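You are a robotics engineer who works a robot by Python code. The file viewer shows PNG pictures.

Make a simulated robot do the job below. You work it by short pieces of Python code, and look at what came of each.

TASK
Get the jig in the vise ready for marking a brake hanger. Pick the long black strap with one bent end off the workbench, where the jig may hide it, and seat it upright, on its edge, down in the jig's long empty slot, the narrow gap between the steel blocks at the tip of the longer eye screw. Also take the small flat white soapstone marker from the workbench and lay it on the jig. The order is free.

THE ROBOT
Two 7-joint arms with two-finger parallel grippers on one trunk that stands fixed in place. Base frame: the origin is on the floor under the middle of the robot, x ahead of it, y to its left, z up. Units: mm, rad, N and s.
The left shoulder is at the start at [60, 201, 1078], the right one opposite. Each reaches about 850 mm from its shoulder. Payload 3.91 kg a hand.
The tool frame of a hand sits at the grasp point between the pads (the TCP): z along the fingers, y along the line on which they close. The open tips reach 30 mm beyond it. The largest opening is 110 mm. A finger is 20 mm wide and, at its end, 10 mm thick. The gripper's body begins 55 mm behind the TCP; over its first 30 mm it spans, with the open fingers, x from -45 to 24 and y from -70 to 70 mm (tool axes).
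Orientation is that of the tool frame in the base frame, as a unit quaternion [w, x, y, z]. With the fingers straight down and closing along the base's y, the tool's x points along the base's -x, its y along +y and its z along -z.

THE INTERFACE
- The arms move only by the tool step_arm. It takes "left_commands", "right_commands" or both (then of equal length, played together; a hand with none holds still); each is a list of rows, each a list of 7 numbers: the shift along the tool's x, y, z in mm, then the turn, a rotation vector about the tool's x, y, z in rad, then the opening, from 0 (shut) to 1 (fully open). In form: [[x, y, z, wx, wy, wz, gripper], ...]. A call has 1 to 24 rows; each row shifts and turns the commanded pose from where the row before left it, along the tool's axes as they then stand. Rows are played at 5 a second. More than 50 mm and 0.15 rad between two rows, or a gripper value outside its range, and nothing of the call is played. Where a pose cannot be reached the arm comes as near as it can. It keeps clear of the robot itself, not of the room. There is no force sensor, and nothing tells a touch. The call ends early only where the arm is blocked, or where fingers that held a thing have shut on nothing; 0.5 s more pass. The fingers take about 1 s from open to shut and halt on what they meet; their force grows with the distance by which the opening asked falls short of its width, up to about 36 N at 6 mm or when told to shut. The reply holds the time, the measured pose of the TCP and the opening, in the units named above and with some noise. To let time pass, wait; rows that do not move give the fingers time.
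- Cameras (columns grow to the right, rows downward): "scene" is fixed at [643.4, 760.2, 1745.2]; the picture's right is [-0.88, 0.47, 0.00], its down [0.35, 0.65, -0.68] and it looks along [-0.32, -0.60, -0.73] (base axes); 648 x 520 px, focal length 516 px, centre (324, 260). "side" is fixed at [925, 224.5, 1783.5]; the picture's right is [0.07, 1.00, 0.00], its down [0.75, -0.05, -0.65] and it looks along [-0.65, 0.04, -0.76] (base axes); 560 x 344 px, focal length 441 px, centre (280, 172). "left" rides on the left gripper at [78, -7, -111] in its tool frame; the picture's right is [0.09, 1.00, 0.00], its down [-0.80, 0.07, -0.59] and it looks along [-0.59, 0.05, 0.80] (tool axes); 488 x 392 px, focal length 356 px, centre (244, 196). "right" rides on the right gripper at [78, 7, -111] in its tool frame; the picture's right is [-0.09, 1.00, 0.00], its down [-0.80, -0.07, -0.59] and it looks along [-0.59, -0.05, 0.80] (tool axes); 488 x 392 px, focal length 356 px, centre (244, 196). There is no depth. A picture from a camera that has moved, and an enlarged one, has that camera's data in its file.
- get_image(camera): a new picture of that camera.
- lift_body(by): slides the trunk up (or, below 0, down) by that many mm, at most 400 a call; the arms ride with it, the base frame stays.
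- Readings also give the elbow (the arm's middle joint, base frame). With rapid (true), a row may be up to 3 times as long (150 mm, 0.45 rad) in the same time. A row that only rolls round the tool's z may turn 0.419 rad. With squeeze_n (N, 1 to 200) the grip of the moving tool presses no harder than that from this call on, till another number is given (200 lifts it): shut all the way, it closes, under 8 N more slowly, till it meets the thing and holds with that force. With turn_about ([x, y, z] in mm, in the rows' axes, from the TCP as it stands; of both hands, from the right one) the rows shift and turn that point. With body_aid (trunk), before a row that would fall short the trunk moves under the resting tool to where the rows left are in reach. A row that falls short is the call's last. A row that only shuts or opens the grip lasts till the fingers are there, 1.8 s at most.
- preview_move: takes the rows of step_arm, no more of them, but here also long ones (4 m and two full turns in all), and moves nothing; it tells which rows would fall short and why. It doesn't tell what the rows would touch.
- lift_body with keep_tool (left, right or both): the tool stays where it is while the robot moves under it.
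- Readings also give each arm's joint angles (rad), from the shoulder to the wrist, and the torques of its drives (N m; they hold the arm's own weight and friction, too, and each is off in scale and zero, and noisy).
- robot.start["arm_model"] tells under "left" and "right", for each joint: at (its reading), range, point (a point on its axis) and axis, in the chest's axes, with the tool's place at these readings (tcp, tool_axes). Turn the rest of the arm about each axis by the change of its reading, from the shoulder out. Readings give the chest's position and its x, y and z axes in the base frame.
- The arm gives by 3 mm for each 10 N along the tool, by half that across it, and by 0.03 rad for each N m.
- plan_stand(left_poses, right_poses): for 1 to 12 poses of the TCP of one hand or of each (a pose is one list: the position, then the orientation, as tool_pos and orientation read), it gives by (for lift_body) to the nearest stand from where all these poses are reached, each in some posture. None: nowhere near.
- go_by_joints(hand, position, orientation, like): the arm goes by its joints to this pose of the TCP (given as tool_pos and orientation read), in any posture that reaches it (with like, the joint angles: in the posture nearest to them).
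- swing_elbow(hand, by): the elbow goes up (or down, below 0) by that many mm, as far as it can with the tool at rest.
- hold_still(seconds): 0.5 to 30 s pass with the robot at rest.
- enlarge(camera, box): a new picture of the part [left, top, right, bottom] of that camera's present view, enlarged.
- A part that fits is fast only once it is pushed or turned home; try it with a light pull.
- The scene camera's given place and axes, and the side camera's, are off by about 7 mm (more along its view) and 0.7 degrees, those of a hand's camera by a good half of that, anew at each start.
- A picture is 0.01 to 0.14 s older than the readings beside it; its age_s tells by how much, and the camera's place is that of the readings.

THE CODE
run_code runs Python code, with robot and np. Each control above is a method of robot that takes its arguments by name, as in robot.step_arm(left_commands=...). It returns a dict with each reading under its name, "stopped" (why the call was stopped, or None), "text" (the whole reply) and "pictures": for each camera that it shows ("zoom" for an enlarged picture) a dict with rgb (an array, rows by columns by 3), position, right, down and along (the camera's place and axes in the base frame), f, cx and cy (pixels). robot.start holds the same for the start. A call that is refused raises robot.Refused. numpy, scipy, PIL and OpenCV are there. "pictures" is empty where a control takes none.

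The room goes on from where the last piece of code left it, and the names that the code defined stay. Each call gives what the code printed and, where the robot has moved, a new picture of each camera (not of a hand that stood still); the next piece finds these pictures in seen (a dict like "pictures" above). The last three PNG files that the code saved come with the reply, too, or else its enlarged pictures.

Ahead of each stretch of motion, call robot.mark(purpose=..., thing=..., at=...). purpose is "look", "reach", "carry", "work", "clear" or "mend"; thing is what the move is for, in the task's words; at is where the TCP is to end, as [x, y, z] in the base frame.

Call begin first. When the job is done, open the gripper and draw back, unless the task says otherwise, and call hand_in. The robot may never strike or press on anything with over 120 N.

Request:
begin()

```text
The code runs in /workdir/runs/start0.
time: 0.0
left_tool_pos: [250.9, 368.0, 1264.8]
left_orientation: [-0.001, 0.0, 1.0, 0.0]
left_width: 110.1
left_joint angles: [0.663, -0.339, 0.328, 1.538, -0.227, 1.798, -0.412]
left_joint torques: [-0.29, -3.94, 1.33, -5.03, 0.02, 0.03, 0.03]
left_elbow: [-28.8, 245.1, 1400.3]
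right_tool_pos: [377.3, 18.6, 1265.4]
right_orientation: [-0.001, 0.0, 1.0, 0.0]
right_width: 110.0
right_joint angles: [-0.86, 0.468, -0.059, 1.126, -0.218, 1.799, 0.78]
right_joint torques: [-3.76, -13.93, 1.45, -4.43, 0.01, -0.04, -0.03]
right_elbow: [159.2, -195.0, 1400.4]
trunk travel left (down, up): [-522.0, 68.0]
chest position: [0.1, 0.3, 1077.5]
chest axes: [[1.0, 0.0, -0.0009], [0.0, 1.0, -0.0007], [0.0009, 0.0007, 1.0]]
at 0 s; pictures: scene, right, left, side
```

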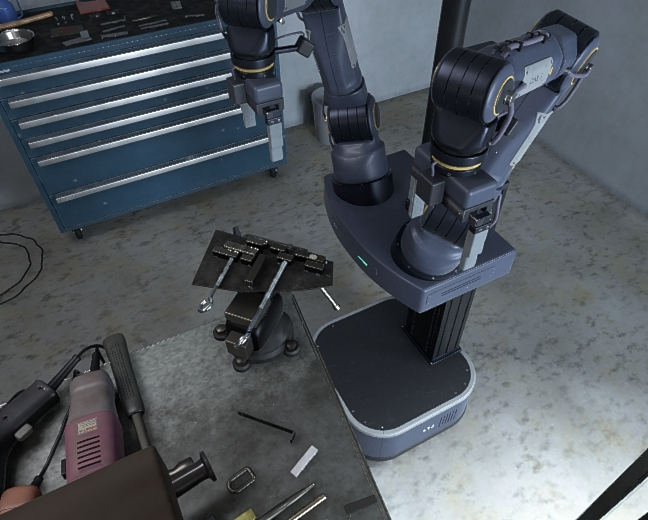

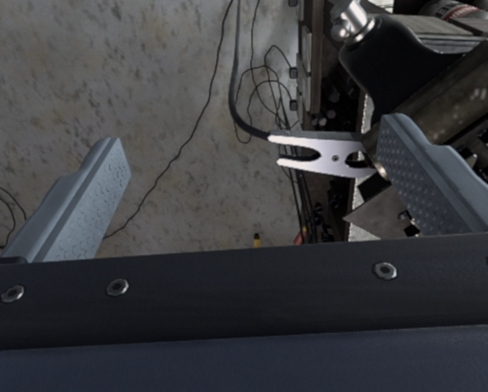

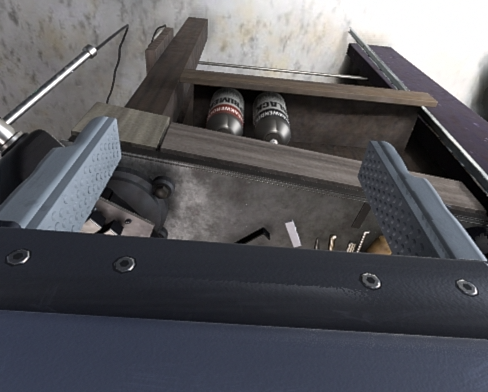

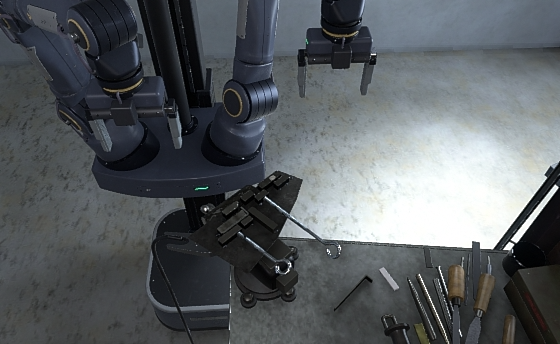

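```python
from PIL import Image
import json
print(robot.start.keys())
for k,v in robot.start['pictures'].items():
    print(k, {a:b for a,b in v.items() if a!='rgb'})
print(robot.start['arm_model'])
Z={}
Z['sj']=robot.enlarge(camera='scene',box=[180,210,350,346])['pictures']['zoom']
Z['dj']=robot.enlarge(camera='side',box=[180,160,350,290])['pictures']['zoom']
for k,v in Z.items(): print(k, v['rgb'].shape,{a:b for a,b in v.items() if a!='rgb'})
```

```text
dict_keys(['stopped', 'text', 'time', 'left_tool_pos', 'left_orientation', 'left_width', 'left_joint angles', 'left_joint torques', 'left_elbow', 'right_tool_pos', 'right_orientation', 'right_width', 'right_joint angles', 'right_joint torques', 'right_elbow', 'trunk travel left (down, up)', 'chest position', 'chest axes', 'pictures', 'arm_model'])
scene {'position': array([ 643.4,  760.2, 1745.2]), 'right': array([-0.8808,  0.4734,  0.    ]), 'down': array([ 0.3467,  0.645 , -0.681 ]), 'along': array([-0.3224, -0.5998, -0.7323]), 'f': 515.6, 'cx': 324.0, 'cy': 260.0, 'age_s': 0.077}
right {'position': array([ 299. ,   26.3, 1377. ]), 'right': array([8.730e-02, 9.962e-01, 5.000e-04]), 'down': array([ 0.8006, -0.0704,  0.5949]), 'along': array([ 0.5927, -0.0516, -0.8037]), 'f': 356.5, 'cx': 244.0, 'cy': 196.0, 'age_s': 0.039}
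left {'position': array([ 173.8,  361.9, 1377.2]), 'right': array([-8.770e-02,  9.961e-01, -4.000e-04]), 'down': array([0.8023, 0.0709, 0.5926]), 'along': array([ 0.5904,  0.0516, -0.8054]), 'f': 356.5, 'cx': 244.0, 'cy': 196.0, 'age_s': 0.022}
side {'position': array([ 925. ,  224.5, 1783.5]), 'right': array([0.0686, 0.9976, 0.    ]), 'down': array([ 0.7542, -0.0519, -0.6546]), 'along': array([-0.6531,  0.0449, -0.7559]), 'f': 440.8, 'cx': 280.0, 'cy': 172.0, 'age_s': 0.085}
{'left': {'at': [0.6641, -0.3379, 0.32812, 1.53746, -0.22759, 1.79821, -0.41242], 'range': [[-2.25147, 2.25147], [-1.46608, 2.05949], [-2.56563, 2.56563], [0.03491, 2.6529], [-2.86234, 2.86234], [-2.00713, 2.00713], [-3.00197, 3.00197]], 'point': [[59.1, 145.6, -150.8], [59.0, 200.6, 0.4], [32.4, 213.9, 97.4], [-29.5, 244.9, 323.6], [59.6, 283.8, 346.2], [248.9, 366.6, 394.1], [249.0, 366.7, 324.1]], 'axis': [[-0.0009, 0.3422, 0.9396], [-0.6161, 0.74, -0.2701], [0.262, -0.1309, -0.9562], [-0.3437, 0.9131, -0.2192], [-0.8926, -0.3902, -0.2261], [-0.4007, 0.9162, 0.0007], [-0.0003, -0.0009, 1.0]], 'slides': [False, False, False, False, False, False, False], 'tcp': [249.0, 366.8, 189.1], 'tool_axes': [[-1.0, 0.0001, -0.0003], [0.0001, 1.0, 0.0009], [0.0003, 0.0009, -1.0]]}, 'right': {'at': [-0.85992, 0.46862, -0.05952, 1.12574, -0.21886, 1.79891, 0.78086], 'range': [[-2.25147, 2.25147], [-1.46608, 2.05949], [-2.56563, 2.56563], [0.03491, 2.6529], [-2.86234, 2.86234], [-2.00713, 2.00713], [-3.00197, 3.00197]], 'point': [[59.1, -146.9, -151.0], [59.0, -202.2, 0.1], [88.8, -200.7, 97.0], [158.3, -197.2, 323.2], [227.4, -128.7, 345.9], [374.2, 16.7, 394.1], [374.2, 16.7, 324.1]], 'axis': [[0.0009, 0.3436, -0.9391], [-0.758, 0.6128, 0.2235], [0.2938, 0.0148, 0.9558], [-0.722, 0.6587, 0.2117], [0.6919, 0.6854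, 0.2272], [-0.7038, 0.7104, 0.0002], [0.0006, 0.0009, -1.0]], 'slides': [False, False, False, False, False, False, False], 'tcp': [374.3, 16.9, 189.1], 'tool_axes': [[-1.0, 0.0001, -0.0006], [0.0001, 1.0, 0.0009], [0.0006, 0.0009, -1.0]]}}
sj (520, 648, 3) {'position': array([ 643.4,  760.2, 1745.2]), 'right': array([-0.8808,  0.4734,  0.    ]), 'down': array([ 0.3467,  0.645 , -0.681 ]), 'along': array([-0.3224, -0.5998, -0.7323]), 'f': 1965.4, 'cx': 548.9, 'cy': 191.4, 'age_s': 0.077}
dj (344, 560, 3) {'position': array([ 925. ,  224.5, 1783.5]), 'right': array([0.0686, 0.9976, 0.    ]), 'down': array([ 0.7542, -0.0519, -0.6546]), 'along': array([-0.6531,  0.0449, -0.7559]), 'f': 1166.5, 'cx': 319.7, 'cy': 31.8, 'age_s': 0.085}
at 0 s; pictures: 002_zoom.png, 003_zoom.png
```

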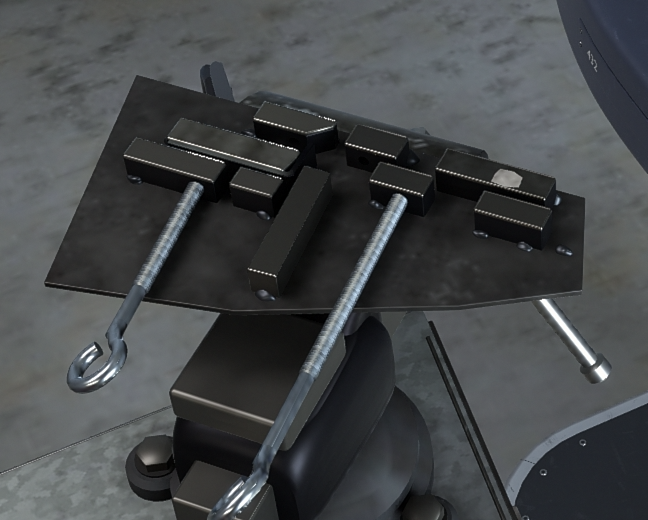

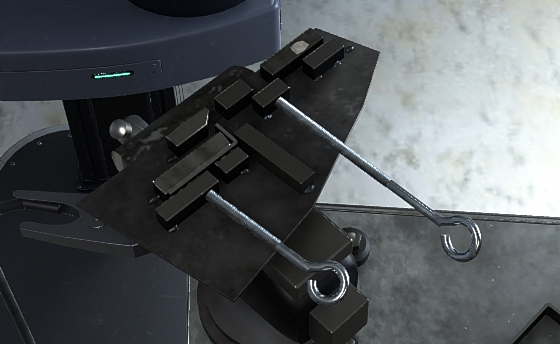

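```python
def zoom(cam,box,name,scale=2):
    p=robot.enlarge(camera=cam,box=box)['pictures']['zoom']
    Z[name]=p
    im=Image.fromarray(p['rgb'])
    a=np.asarray(im).astype(float)/255
    a=a**0.6
    im=Image.fromarray((a*255).astype(np.uint8)).resize((int(im.width*scale),int(im.height*scale)),Image.BICUBIC)
    im.save(name+'.png')
    print(name,p['rgb'].shape,p['f'],p['cx'],p['cy'])
    return p
zoom('scene',[228,215,336,302],'sj2')
zoom('side',[212,165,305,222],'dj2')
zoom('side',[195,185,288,242],'dj3')
```

```text
sj2 (520, 648, 3) 3081.8 575.0 269.0
dj2 (344, 560, 3) 2654.5 409.5 42.5
dj3 (344, 560, 3) 2654.5 511.8 -77.9
at 0 s; pictures: sj2.png, dj2.png, dj3.png
```

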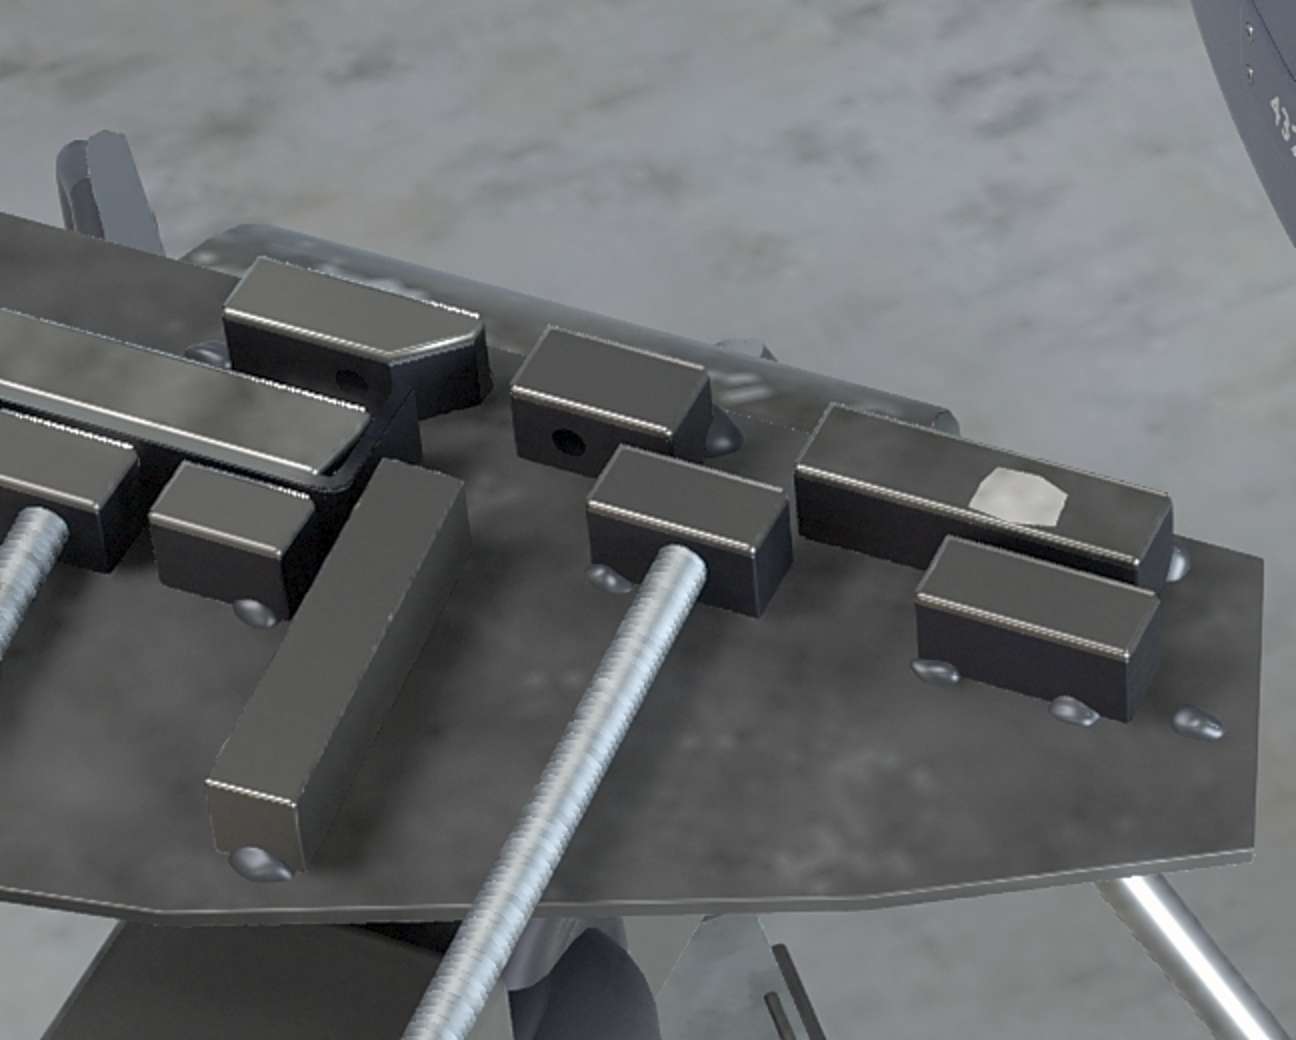

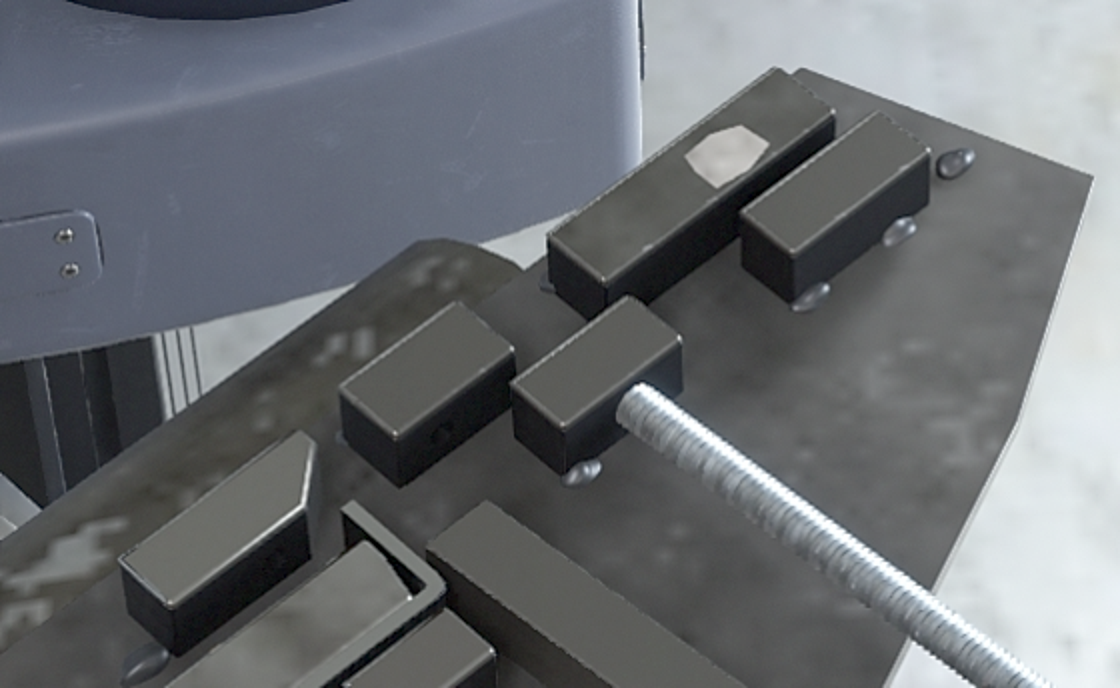

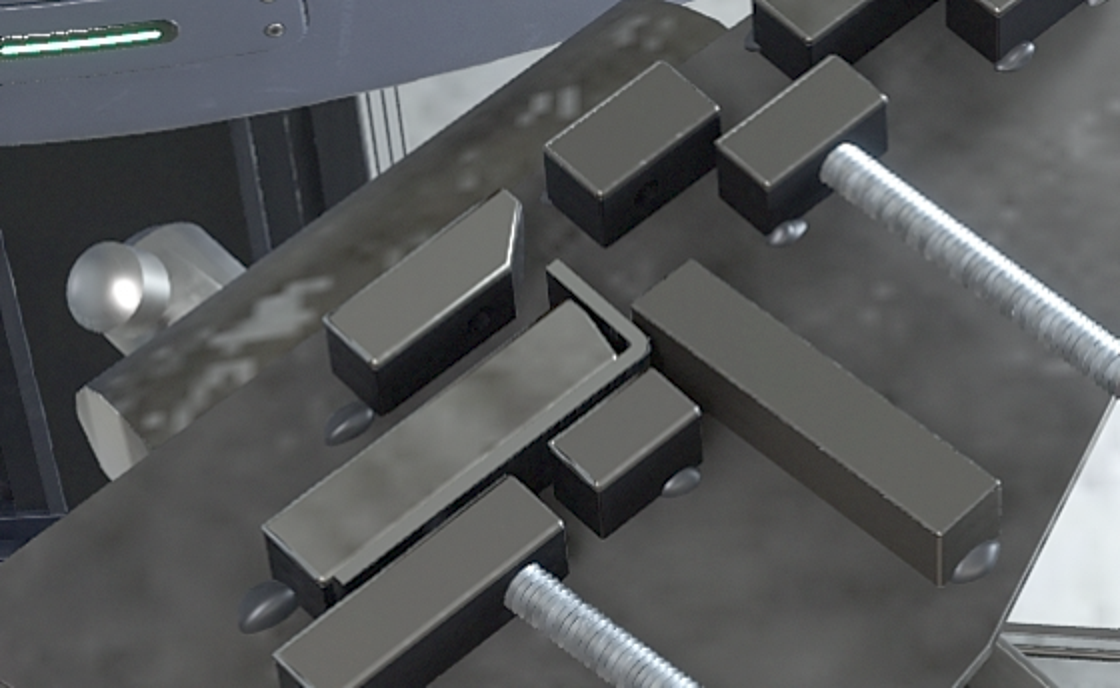

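```python
zoom('scene',[222,395,330,482],'ss')
zoom('side',[320,260,413,317],'ds')
```

```text
ss (520, 648, 3) 3081.8 610.9 -806.9
ds (344, 560, 3) 2654.5 -240.9 -529.5
at 0 s; pictures: ss.png, ds.png
```

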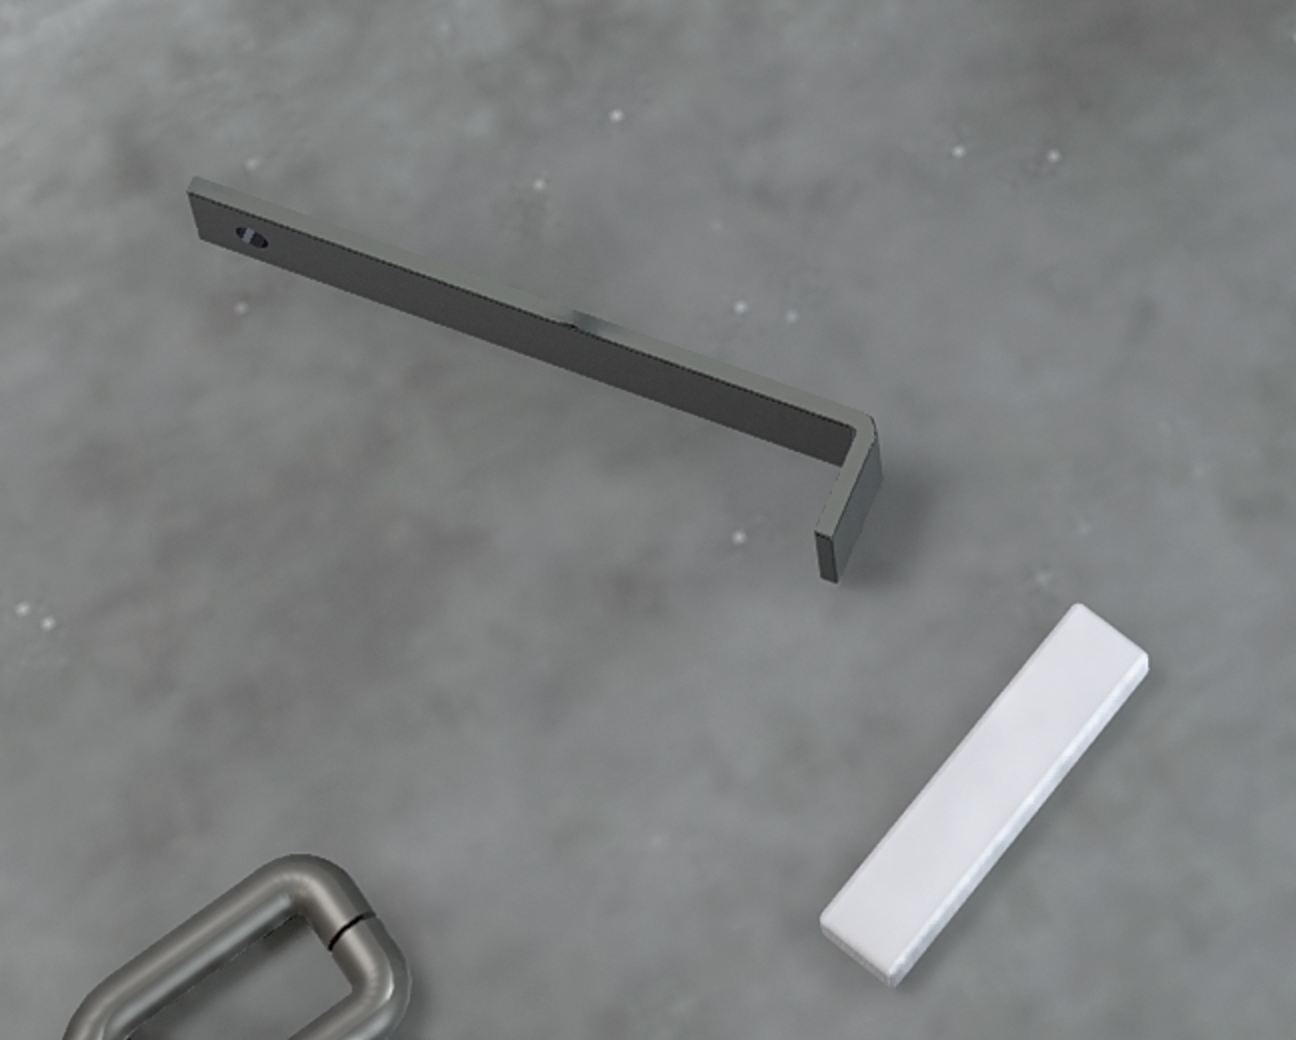

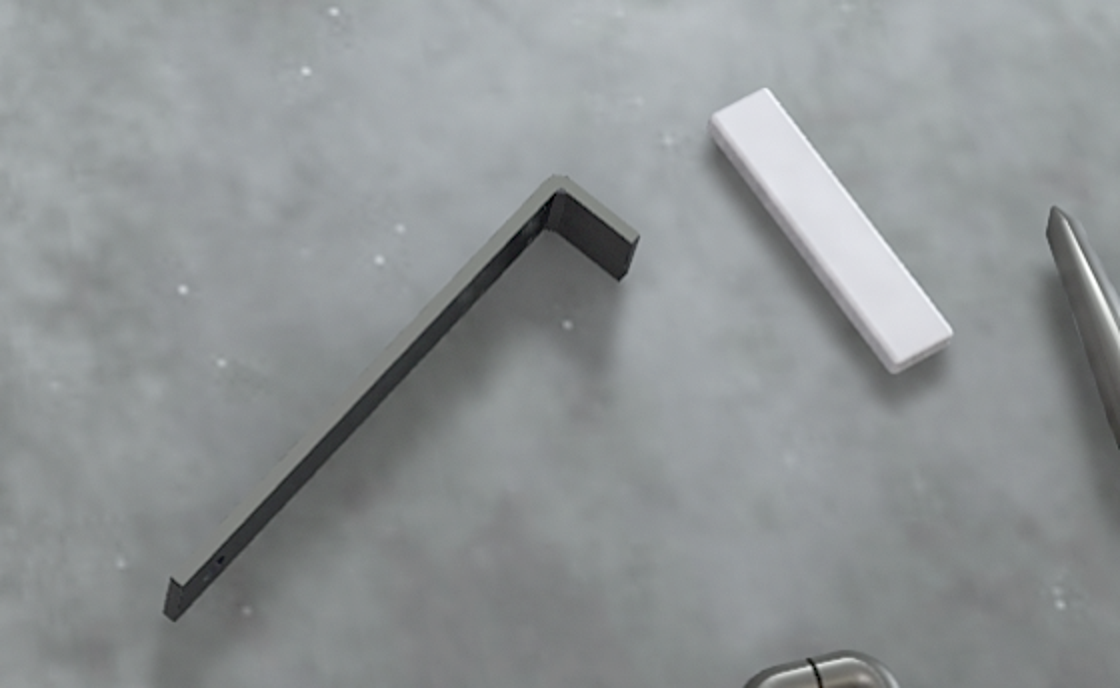

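```python
np.set_printoptions(precision=2,suppress=True,linewidth=160)
def ray(p,u,v,s=2):
    u=(u+0.5)/s-0.5; v=(v+0.5)/s-0.5
    u+=0.5; v+=0.5
    d=p['along']+p['right']*(u-p['cx'])/p['f']+p['down']*(v-p['cy'])/p['f']
    return np.array(p['position'],float),d/np.linalg.norm(d)
def tri(*rays):
    A=np.zeros((3,3));b=np.zeros(3)
    for o,d in rays:
        M=np.eye(3)-np.outer(d,d);A+=M;b+=M@o
    x=np.linalg.solve(A,b)
    return x,[float(np.linalg.norm(np.cross(x-o,d))) for o,d in rays]
def onz(r,z):
    o,d=r; return o+d*(z-o[2])/d[2]
def proj(p,X,s=2):
    d=np.array(X,float)-p['position']
    z=d@p['along']
    return np.array([(p['cx']+p['f']*(d@p['right'])/z)*s-0.5,(p['cy']+p['f']*(d@p['down'])/z)*s-0.5])
pairs={
'strap free top':('ss',(191,185),'ds',(177,582)),
'strap tip top':('ss',(825,535),'ds',(635,240)),
'strap tip bot':('ss',(821,577),'ds',(619,281)),
'strap inner top':('ss',(853,429),'ds',(560,190)),
'soap a':('ss',(1078,603),'ds',(711,118)),
'soap b':('ss',(1148,655),'ds',(767,88)),
'soap c':('ss',(892,978),'ds',(953,335)),
'soap d':('ss',(821,921),'ds',(897,365)),
'spot1':('ss',(739,538),'ds',(567,325)),
'spot2':('ss',(741,307),'ds',(379,260)),
'spot3':('ss',(616,116),'ds',(183,289)),
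'spot4':('ss',(959,151),'ds',(306,71)),
'spot5':('ss',(1054,156),'ds',(334,12)),
# jig
'L1':('sj2',(797,467),'dj2',(606,285)),
'L2':('sj2',(833,404),'dj2',(548,236)),
'L3':('sj2',(1171,495),'dj2',(778,67)),
'L4':('sj2',(1138,563),'dj2',(835,112)),
'F1':('sj2',(917,595),'dj2',(793,254)),
'F2':('sj2',(947,537),'dj2',(741,210)),
'F3':('sj2',(1159,597),'dj2',(878,111)),
'F4':('sj2',(1128,657),'dj2',(930,151)),
'S1':('sj2',(587,501),'dj2',(563,429)),
'S2':('sj2',(624,446),'dj2',(512,382)),
'S3':('sj2',(789,492),'dj2',(630,294)),
'S4':('sj2',(754,551),'dj2',(683,339)),
'B1':('sj2',(511,390),'dj2',(395,438)),
'B2':('sj2',(551,326),'dj2',(340,388)),
'B3':('sj2',(708,368),'dj2',(459,300)),
'B4':('sj2',(671,433),'dj2',(515,349)),
'plate c1':('sj2',(1263,560),'dj2',(803,68)),
'plate c2':('sj2',(1254,850),'dj2',(1092,177)),
'F4b':('sj2',(1128,721),'dj2',(928,200)),
'S1b':('sj2',(591,565),'dj2',(563,476)),
'X1':('sj2',(207,782),'dj3',(940,534)),
'X2':('sj2',(297,803),'dj3',(1001,483)),
'X3':('sj2',(465,480),'dj3',(693,259)),
'X4':('sj2',(383,459),'dj3',(633,305)),
}
P={}
for k,(a,ua,b,ub) in pairs.items():
    x,e=tri(ray(Z[a],*ua),ray(Z[b],*ub)); P[k]=x
    print(k,x,np.round(e,2))
```

```text
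strap free top [580.55 353.92 976.48] [2.04 2.04]
strap tip top [527.11 438.23 977.18] [1.74 1.74]
strap tip bot [527.96 437.52 964.08] [1.86 1.86]
strap inner top [517.78 427.43 978.02] [1.83 1.83]
soap a [501.03 458.15 968.19] [1.64 1.64]
soap b [496.4  468.72 968.86] [1.62 1.62]
soap c [543.16 489.51 968.32] [1.64 1.64]
soap d [547.82 479.02 968.3 ] [1.7 1.7]
spot1 [534.99 427.44 963.47] [1.92 1.92]
spot2 [521.01 398.34 963.04] [1.96 1.96]
spot3 [524.08 364.77 962.82] [2.16 2.16]
spot4 [485.04 391.95 963.04] [1.99 1.99]
spot5 [473.92 398.72 962.9 ] [1.96 1.96]
L1 [ 410.34  227.83 1139.47] [2.43 2.43]
L2 [ 400.51  219.32 1139.7 ] [2.77 2.77]
L3 [ 368.41  257.25 1140.48] [2.52 2.52]
L4 [ 378.02  265.73 1139.93] [2.5 2.5]
F1 [ 406.81  257.16 1140.2 ] [2.49 2.49]
F2 [ 398.32  249.71 1140.72] [2.9 2.9]
F3 [ 378.49  272.59 1140.11] [2.56 2.56]
F4 [ 387.25  280.15 1140.09] [2.47 2.47]
S1 [ 438.1   220.2  1139.67] [2.54 2.54]
S2 [ 429.02  212.89 1139.68] [2.9 2.9]
S3 [ 413.16  231.59 1139.91] [2.8 2.8]
S4 [ 422.22  239.25 1139.8 ] [2.59 2.59]
B1 [ 437.82  194.88 1138.7 ] [2.96 2.96]
B2 [ 428.04  186.66 1139.22] [2.91 2.91]
B3 [ 412.7   205.19 1140.04] [2.85 2.85]
B4 [ 422.3   213.5  1139.37] [2.8 2.8]
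plate c1 [ 356.59  262.06 1126.19] [2.62 2.62]
plate c2 [ 382.82  306.94 1126.16] [2.51 2.51]
F4b [ 387.15  280.14 1127.5 ] [2.7 2.7]
S1b [ 438.07  219.92 1127.14] [2.94 2.94]
X1 [ 502.41  242.71 1140.  ] [2.63 2.63]
X2 [ 493.88  251.9  1140.08] [2.26 2.26]
X3 [ 450.85  208.63 1139.66] [2.74 2.74]
X4 [ 458.9   199.55 1139.63] [2.92 2.92]
at 0 s; pictures: none, as the robot has not moved
```

```python
zoom('side',[280,35,390,103],'df')
zoom('scene',[385,170,515,275],'sf')
zoom('left',[215,165,335,261],'l0')
```

```text
df (344, 560, 3) 2230.1 1.8 693.1
sf (520, 648, 3) 2553.5 -300.0 445.7
l0 (392, 488, 3) 1449.8 117.9 126.9
at 0 s; pictures: df.png, sf.png, l0.png
```

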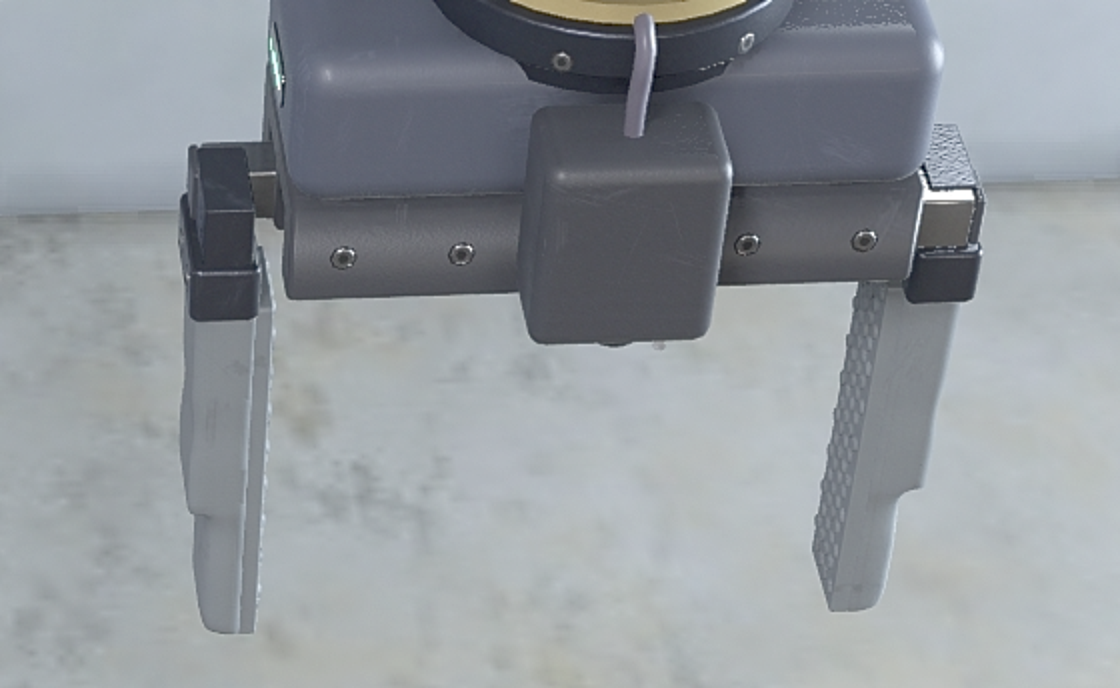

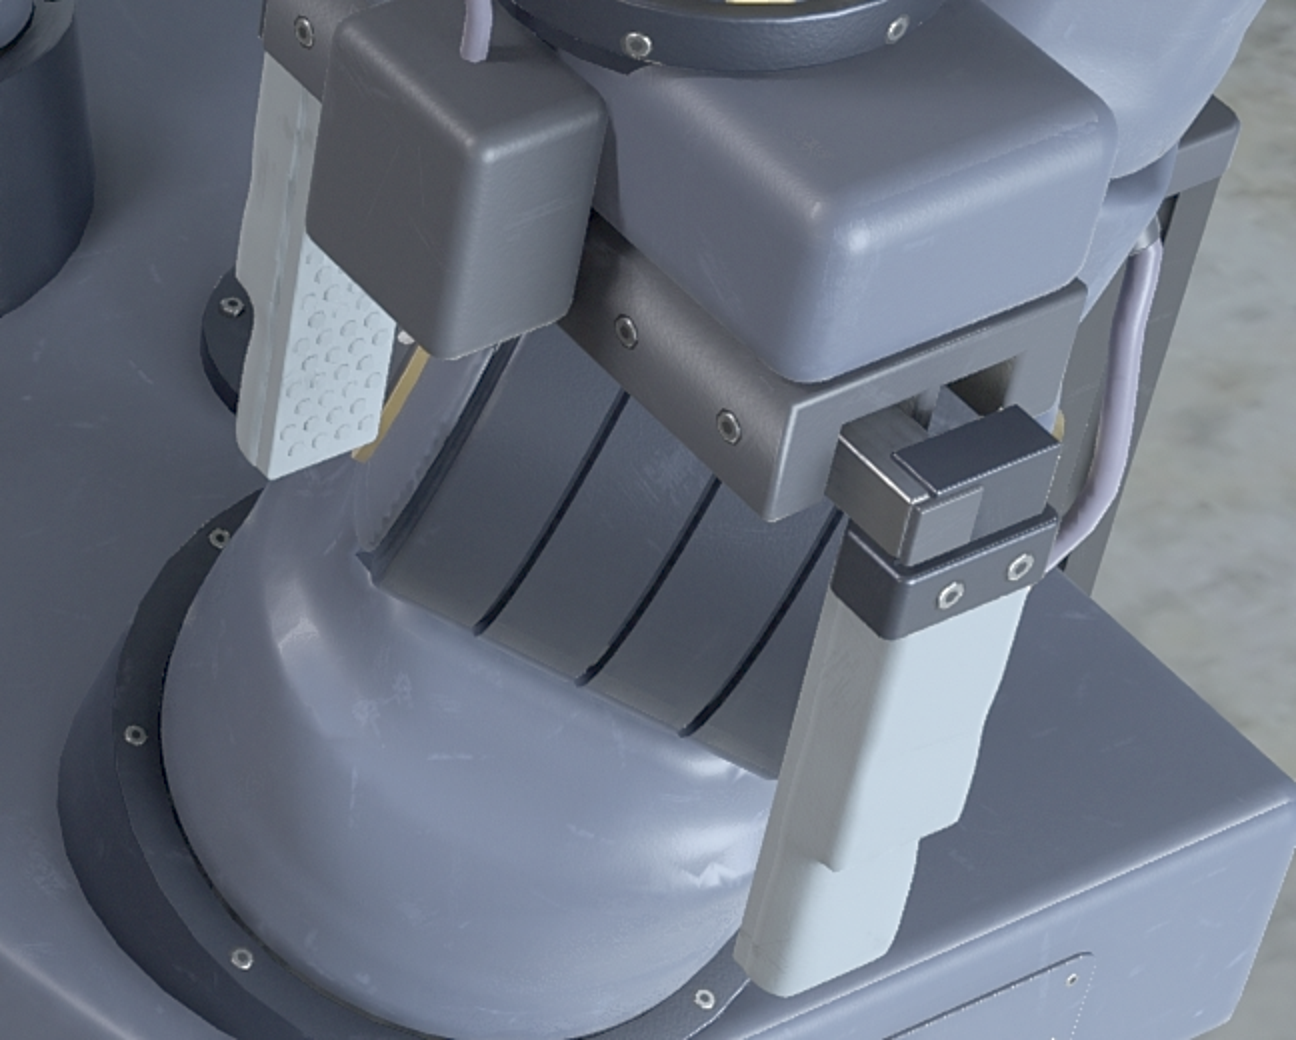

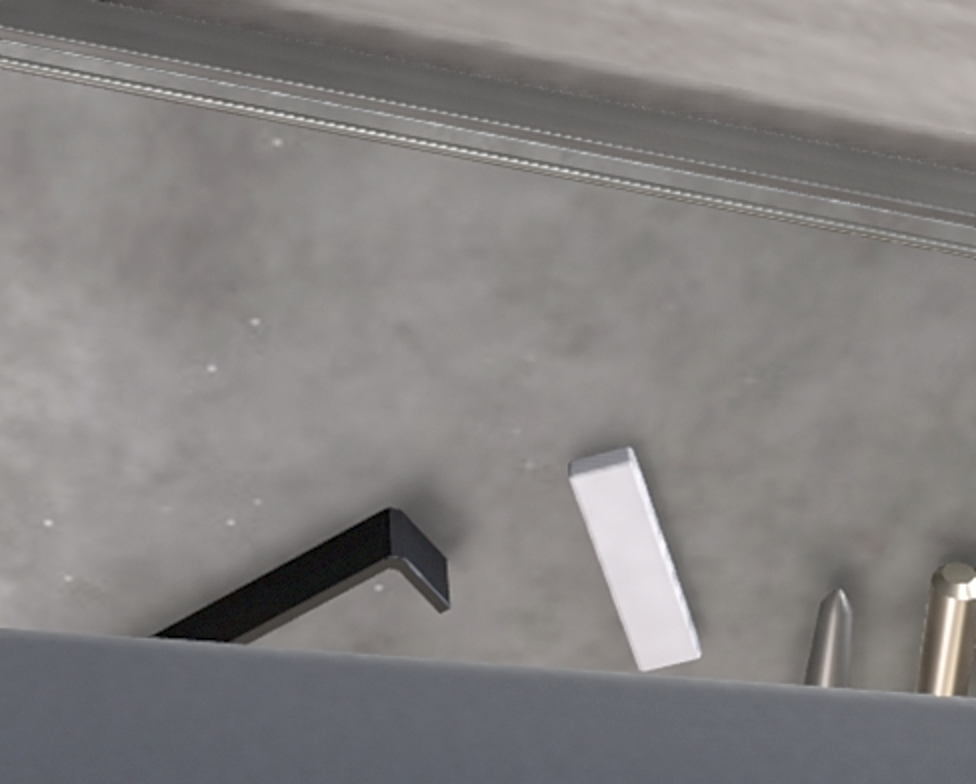

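```python
zoom('left',[0,105,170,241],'lfa')
zoom('left',[318,125,488,261],'lfb')
zoom('side',[180,160,350,290],'dj')
```

```text
lfa (392, 488, 3) 1023.4 700.4 262.0
lfb (392, 488, 3) 1023.4 -212.4 204.6
dj (344, 560, 3) 1166.5 319.7 31.8
at 0 s; pictures: lfa.png, lfb.png, dj.png
```

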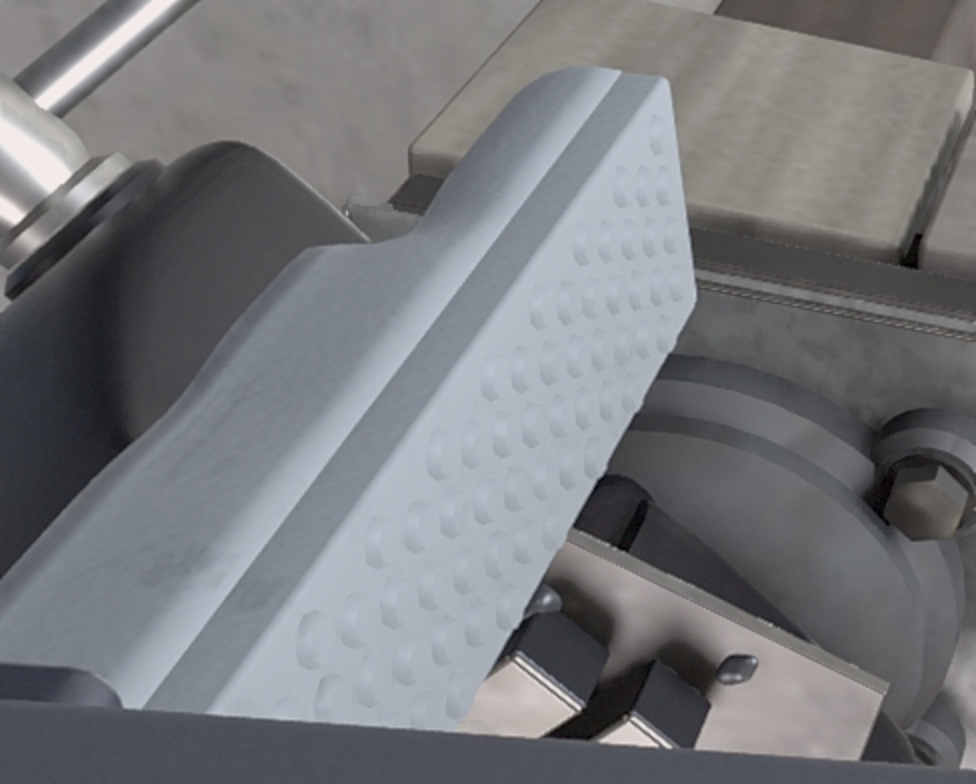

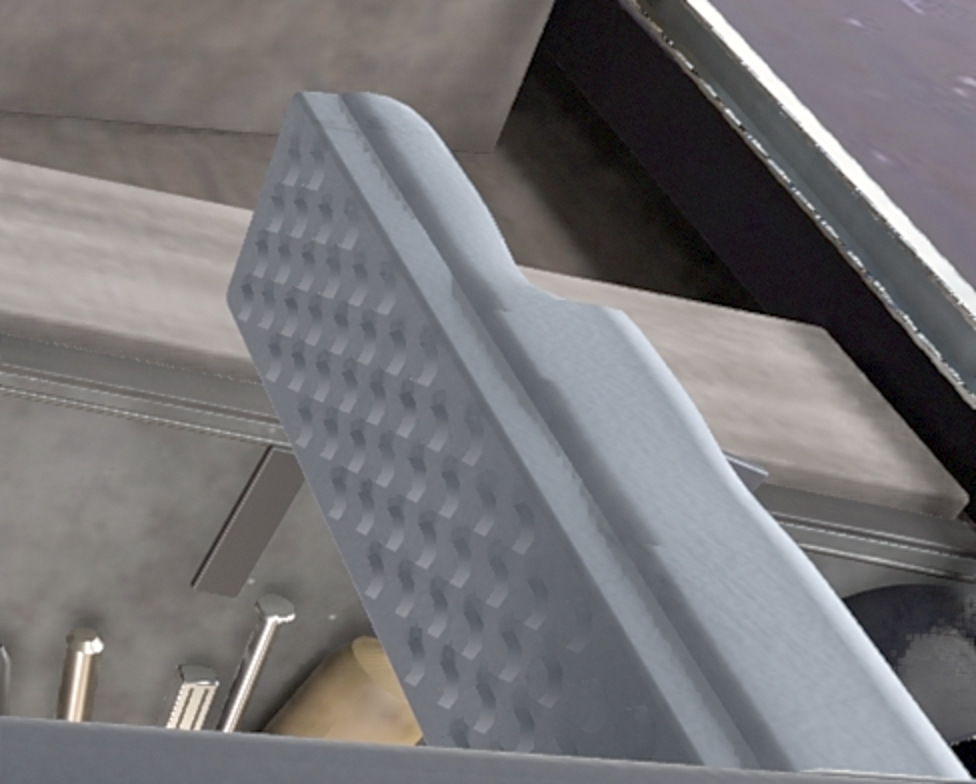

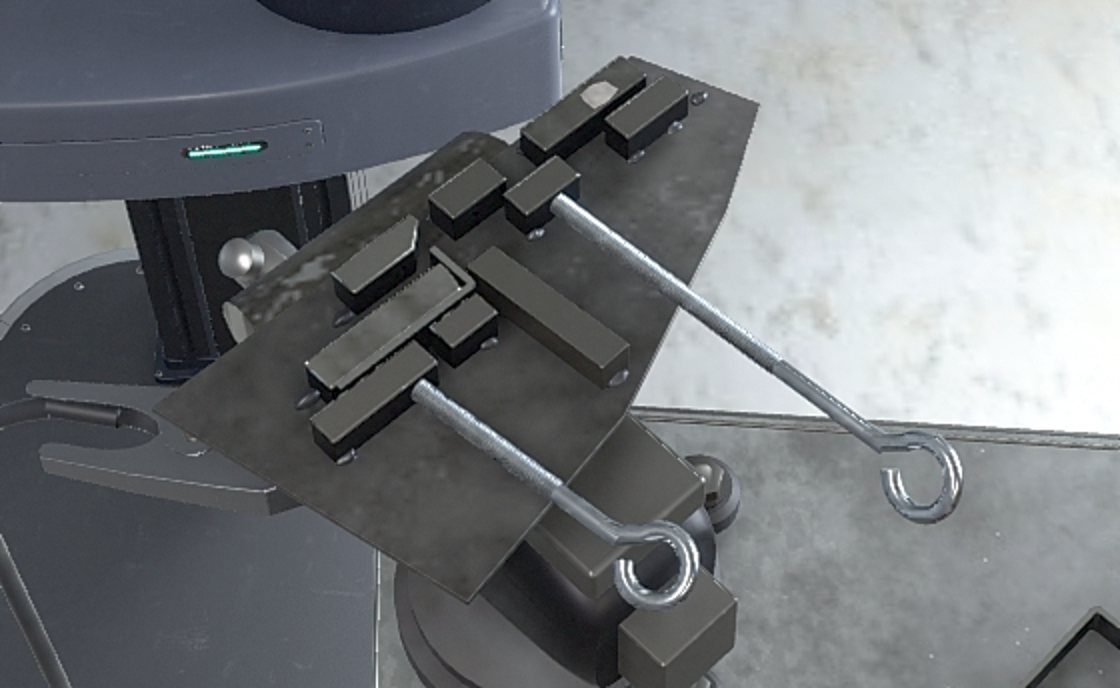

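```python
zoom('side',[85,95,195,163],'dfr')
zoom('scene',[210,85,318,172],'sfr')
rs=[robot.get_image(camera='left') for i in range(6)]
print(rs[0].keys()); print(rs[0]['text'])
for r in rs: print(r['pictures']['left']['position'],r['pictures']['left']['along']*100,r.get('left_tool_pos'))
```

```text
dfr (344, 560, 3) 2230.1 988.2 389.5
sfr (520, 648, 3) 3081.8 682.6 1046.0
dict_keys(['stopped', 'text', 'taken', 'pictures'])
taken
[ 173.8  361.9 1377.2] [ 59.04   5.16 -80.54] None
[ 173.8  361.9 1377.2] [ 59.04   5.16 -80.54] None
[ 173.8  361.9 1377.2] [ 59.04   5.16 -80.54] None
[ 173.8  361.9 1377.2] [ 59.04   5.16 -80.54] None
[ 173.8  361.9 1377.2] [ 59.04   5.16 -80.54] None
[ 173.8  361.9 1377.2] [ 59.04   5.16 -80.54] None
at 0 s; pictures: dfr.png, sfr.png
```

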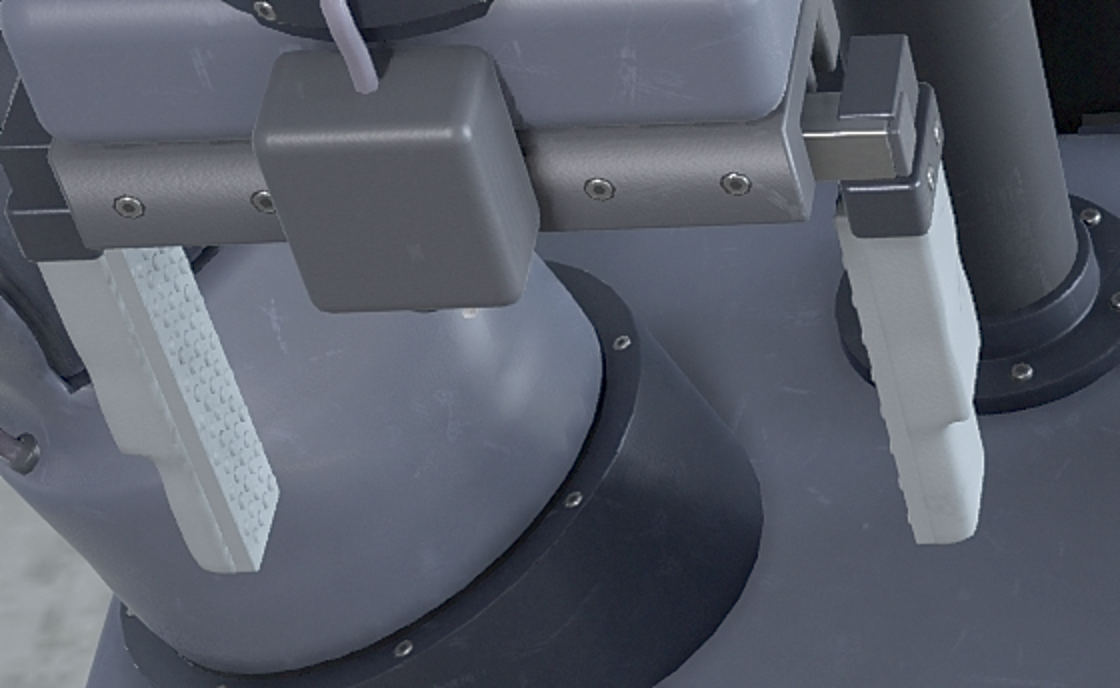

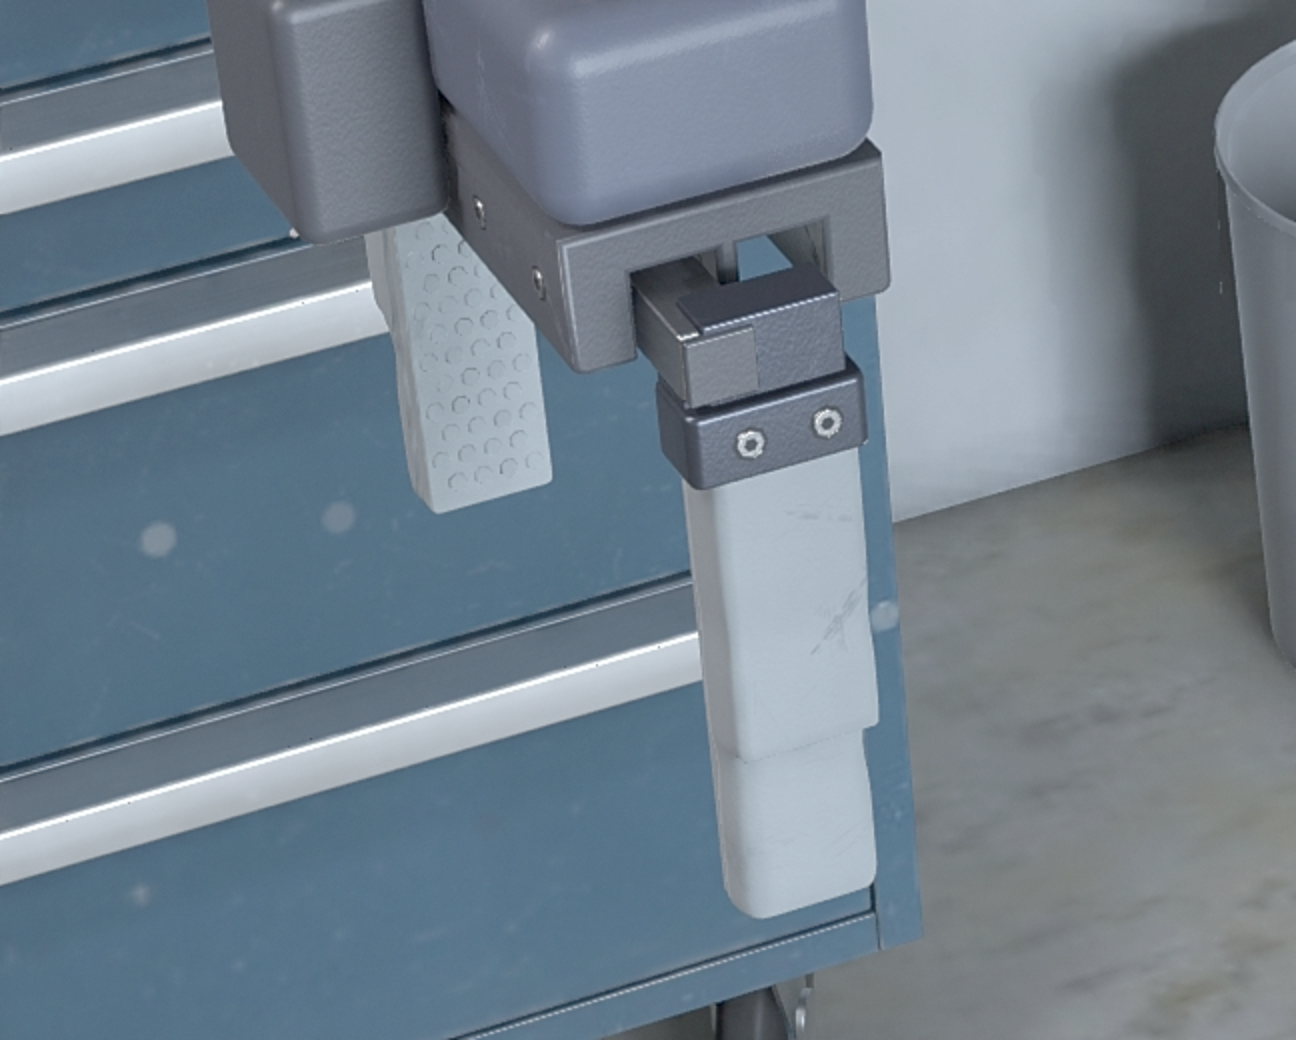

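```python
from scipy.spatial.transform import Rotation as Rot
from scipy.optimize import least_squares
def q2R(q): return Rot.from_quat([q[1],q[2],q[3],q[0]]).as_matrix()
def camR(p):
    M=np.stack([p['right'],p['down'],p['along']],1); U,_,Vt=np.linalg.svd(M); return U@Vt
st=robot.start
stops={'L0':(np.array(st['left_tool_pos']),q2R(st['left_orientation']),st['left_width']),
       'R0':(np.array(st['right_tool_pos']),q2R(st['right_orientation']),st['right_width'])}
Rm=stops['L0'][1].T@camR(st['pictures']['left']); tm=stops['L0'][1].T@(st['pictures']['left']['position']-stops['L0'][0])
print(Rm*100,tm)
meta={k:('scene',None) for k in ['sj','sj2','ss','sf','sfr']}
meta.update({k:('side',None) for k in ['dj','dj2','dj3','ds','df','dfr']})
meta.update({k:('left','L0') for k in ['l0','lfa','lfb']})
obs=[] # (point name, pic, uv)
for k,(a,ua,b,ub) in pairs.items():
    obs+= [(k,a,ua),(k,b,ub)]
obs+=[('soap a','l0',(570,478)),('soap b','l0',(631,461)),('soap c','l0',(700,658)),('soap d','l0',(641,671)),
      ('spot1','l0',(379,588)),('spot2','l0',(231,522)),('spot3','l0',(48,523)),('spot4','l0',(211,368)),('spot5','l0',(254,322)),
      ('strap tip top','l0',(446,610)),('strap inner top','l0',(397,569)),('plate c2','lfa',(885,695)),('L4','lfa',(581,710)),('L3','lfa',(513,655)),('F3','lfa',(631,716))]
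# finger obs: (stop, sx, sy, pic, uv)
fobs=[('L0',1,-1,'lfa',(667,77)),('L0',-1,-1,'lfa',(697,302)),('L0',1,1,'lfb',(298,92)),('L0',-1,1,'lfb',(226,300)),
      ('L0',-1,-1,'df',(254,633)),('L0',-1,1,'df',(831,611)),('L0',1,1,'df',(812,548)),
      ('L0',-1,-1,'sf',(271,481)),('L0',1,-1,'sf',(377,440)),('L0',-1,1,'sf',(734,958)),
      ('R0',-1,-1,'dfr',(259,571)),('R0',1,-1,'dfr',(280,492)),('R0',-1,1,'dfr',(916,544)),
      ('R0',-1,-1,'sfr',(436,515)),('R0',1,-1,'sfr',(553,482))]
def BA(verbose=True,sp=0.6,sr=0.002):
    names=sorted({o[0] for o in obs if sum(q[0]==o[0] for q in obs)>1})
    X0=np.array([tri(*[ray(Z[p],*uv) for n,p,uv in obs if n==k])[0] for k in names])
    sk=list(stops); cams=['scene','side','left']
    idx={n:i for i,n in enumerate(names)}
    Rc0={c:camR(st['pictures'][c]) for c in cams[:2]}
    def unpack(x):
        C={c:x[6*i:6*i+6] for i,c in enumerate(cams)}
        o=18
        S={}
        for i,s in enumerate(sk):
            d=x[o+6*i:o+6*i+6]; S[s]=(stops[s][0]+d[:3],stops[s][1]@Rot.from_rotvec(d[3:]/1000).as_matrix())
        o+=6*len(sk)
        return C,S,x[o:o+3],x[o+3:].reshape(-1,3)
    def campose(C,S,c,s):
        d=C[c]; dR=Rot.from_rotvec(d[3:]/1000).as_matrix()
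        if c=='left':
            t,R=S[s]; return t+R@(tm+Rm@d[:3]),R@Rm@dR
        return st['pictures'][c]['position']+Rc0[c]@d[:3],Rc0[c]@dR
    def res(x,lab=None):
        C,S,fg,X=unpack(x); r=[]
        cp={m:campose(C,S,*m) for m in set(meta.values())}
        def pr(p,Xw):
            t,R=cp[meta[p]]; q=R.T@(Xw-t); z=Z[p]
            return np.array([(z['cx']+z['f']*q[0]/q[2])*2-0.5,(z['cy']+z['f']*q[1]/q[2])*2-0.5]),q[2]/(2*z['f'])
        for n,p,uv in obs:
            if n in idx:
                a,mm=pr(p,X[idx[n]]); r.append((a-uv)/np.hypot(1.0,0.2/mm))
                if lab is not None: lab.append((n,p,(a-uv)*mm))
        for s,sx,sy,p,uv in fobs:
            t,R=S[s]; a,mm=pr(p,t+R@np.array([sx*(10+fg[0]),sy*(stops[s][2]/2+fg[1]),30+fg[2]]))
            r.append((a-uv)/np.hypot(1.0,0.25/mm))
            if lab is not None: lab.append((str((s,sx,sy)),p,(a-uv)*mm))
        for c in cams:
            k=0.6 if c=='left' else 1
            r.append(C[c]/(k*np.array([4,4,7,8,8,8])))
        r.append((x[18:18+6*len(sk)].reshape(-1,6)/np.array([sp]*3+[sr*1000]*3)).ravel())
        r.append(fg/np.array([1,0.5,0.5]))
        return np.concatenate(r)
    x0=np.concatenate([np.zeros(18+6*len(sk)+3),X0.ravel()])
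    sol=least_squares(res,x0,loss='soft_l1',f_scale=2)
    C,S,fg,X=unpack(sol.x)
    cov=np.linalg.inv(sol.jac.T@sol.jac); sd=np.sqrt(np.diag(cov))[18+6*len(sk)+3:].reshape(-1,3)
    lab=[];res(sol.x,lab)
    print('cost',sol.cost,'n',len(sol.fun)-len(sol.x),'finger',fg)
    for c in cams: print(c,C[c])
    for i,s in enumerate(sk): print(s,sol.x[18+6*i:24+6*i])
    for l in lab:
        if np.linalg.norm(l[2])>0.5: print('  big',l)
    if verbose:
        for n in names: print(n,X[idx[n]],sd[idx[n]])
    global PP,CC,SS,cal
    PP={n:X[idx[n]] for n in names};CC=C;SS=S
    def cal(name):
        c,s=meta[name]
        if c=='left' and s not in S: S[s]=stops[s][:2]
        t,R=campose(C,S,c,s); z=dict(Z[name]); z.update(position=t,right=R[:,0],down=R[:,1],along=R[:,2]); return z
BA()
```

```text
[[  8.77 -80.11 -59.2 ]
 [ 99.61   7.09   5.16]
 [  0.06 -59.43  80.43]] [  77.32   -6.1  -112.25]
cost 24.59303342723387 n 97 finger [-0.31  0.7   0.03]
scene [  2.5    0.19  -3.17  15.95 -11.58  -1.68]
side [ 0.09 -0.15 -4.47  1.08 -6.17 -8.47]
left [-0.07 -0.64 -1.55  1.49 -0.76 -7.85]
L0 [ 0.59 -0.12  0.14  0.41 -0.03 -0.31]
R0 [-0.57  0.08 -0.19 -0.67  0.05 -0.12]
  big ('strap inner top', 'l0', array([-0.61,  0.15]))
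B1 [ 444.44  189.69 1152.51] [0.7  0.59 0.86]
B2 [ 434.82  181.45 1153.12] [0.7  0.58 0.85]
B3 [ 419.28  199.61 1153.55] [0.69 0.57 0.84]
B4 [ 428.72  207.94 1152.8 ] [0.7  0.57 0.85]
F1 [ 412.65  251.02 1152.91] [0.7  0.57 0.85]
F2 [ 404.32  243.55 1153.46] [0.7  0.57 0.86]
F3 [ 384.22  266.1  1152.43] [0.66 0.54 0.78]
F4 [ 392.86  273.63 1152.41] [0.7  0.57 0.84]
F4b [ 392.88  273.6  1140.11] [0.71 0.58 0.87]
L1 [ 416.58  222.02 1152.67] [0.7  0.57 0.87]
L2 [ 406.94  213.47 1152.95] [0.68 0.56 0.84]
L3 [ 374.1   250.64 1152.55] [0.65 0.53 0.78]
L4 [ 383.8   259.12 1152.34] [0.65 0.54 0.78]
S1 [ 444.33  214.74 1153.07] [0.71 0.59 0.88]
S1b [ 444.39  214.46 1140.82] [0.72 0.59 0.88]
S2 [ 435.41  207.41 1153.14] [0.7  0.58 0.86]
S3 [ 419.35  225.75 1153.02] [0.69 0.57 0.85]
S4 [ 428.25  233.44 1152.83] [0.7  0.58 0.86]
X1 [ 507.97  237.69 1153.3 ] [0.78 0.66 0.97]
X2 [ 499.36  246.7  1153.2 ] [0.77 0.65 0.95]
X3 [ 457.19  203.42 1153.29] [0.72 0.6  0.88]
X4 [ 465.34  194.54 1153.44] [0.72 0.6  0.89]
plate c1 [ 362.73  255.37 1139.01] [0.7  0.56 0.84]
plate c2 [ 388.44  300.28 1138.78] [0.69 0.57 0.8 ]
soap a [504.89 450.59 983.76] [1.1  0.93 1.18]
soap b [500.  460.9 983.8] [1.1  0.94 1.19]
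soap c [546.26 482.04 983.8 ] [1.16 1.   1.27]
soap d [550.92 471.68 983.67] [1.16 0.99 1.26]
spot1 [538.79 420.5  979.39] [1.12 0.91 1.22]
spot2 [525.31 391.56 979.29] [1.09 0.87 1.19]
spot3 [528.75 358.33 979.44] [1.08 0.83 1.18]
spot4 [489.81 384.84 979.27] [1.06 0.84 1.14]
spot5 [478.83 391.43 979.24] [1.06 0.84 1.13]
strap free top [584.68 348.22 992.99] [1.12 0.87 1.28]
strap inner top [521.52 420.55 993.16] [1.08 0.89 1.18]
strap tip bot [531.72 430.4  979.87] [1.13 0.93 1.28]
strap tip top [530.81 431.22 992.61] [1.1  0.91 1.19]
at 0 s; pictures: none, as the robot has not moved
```

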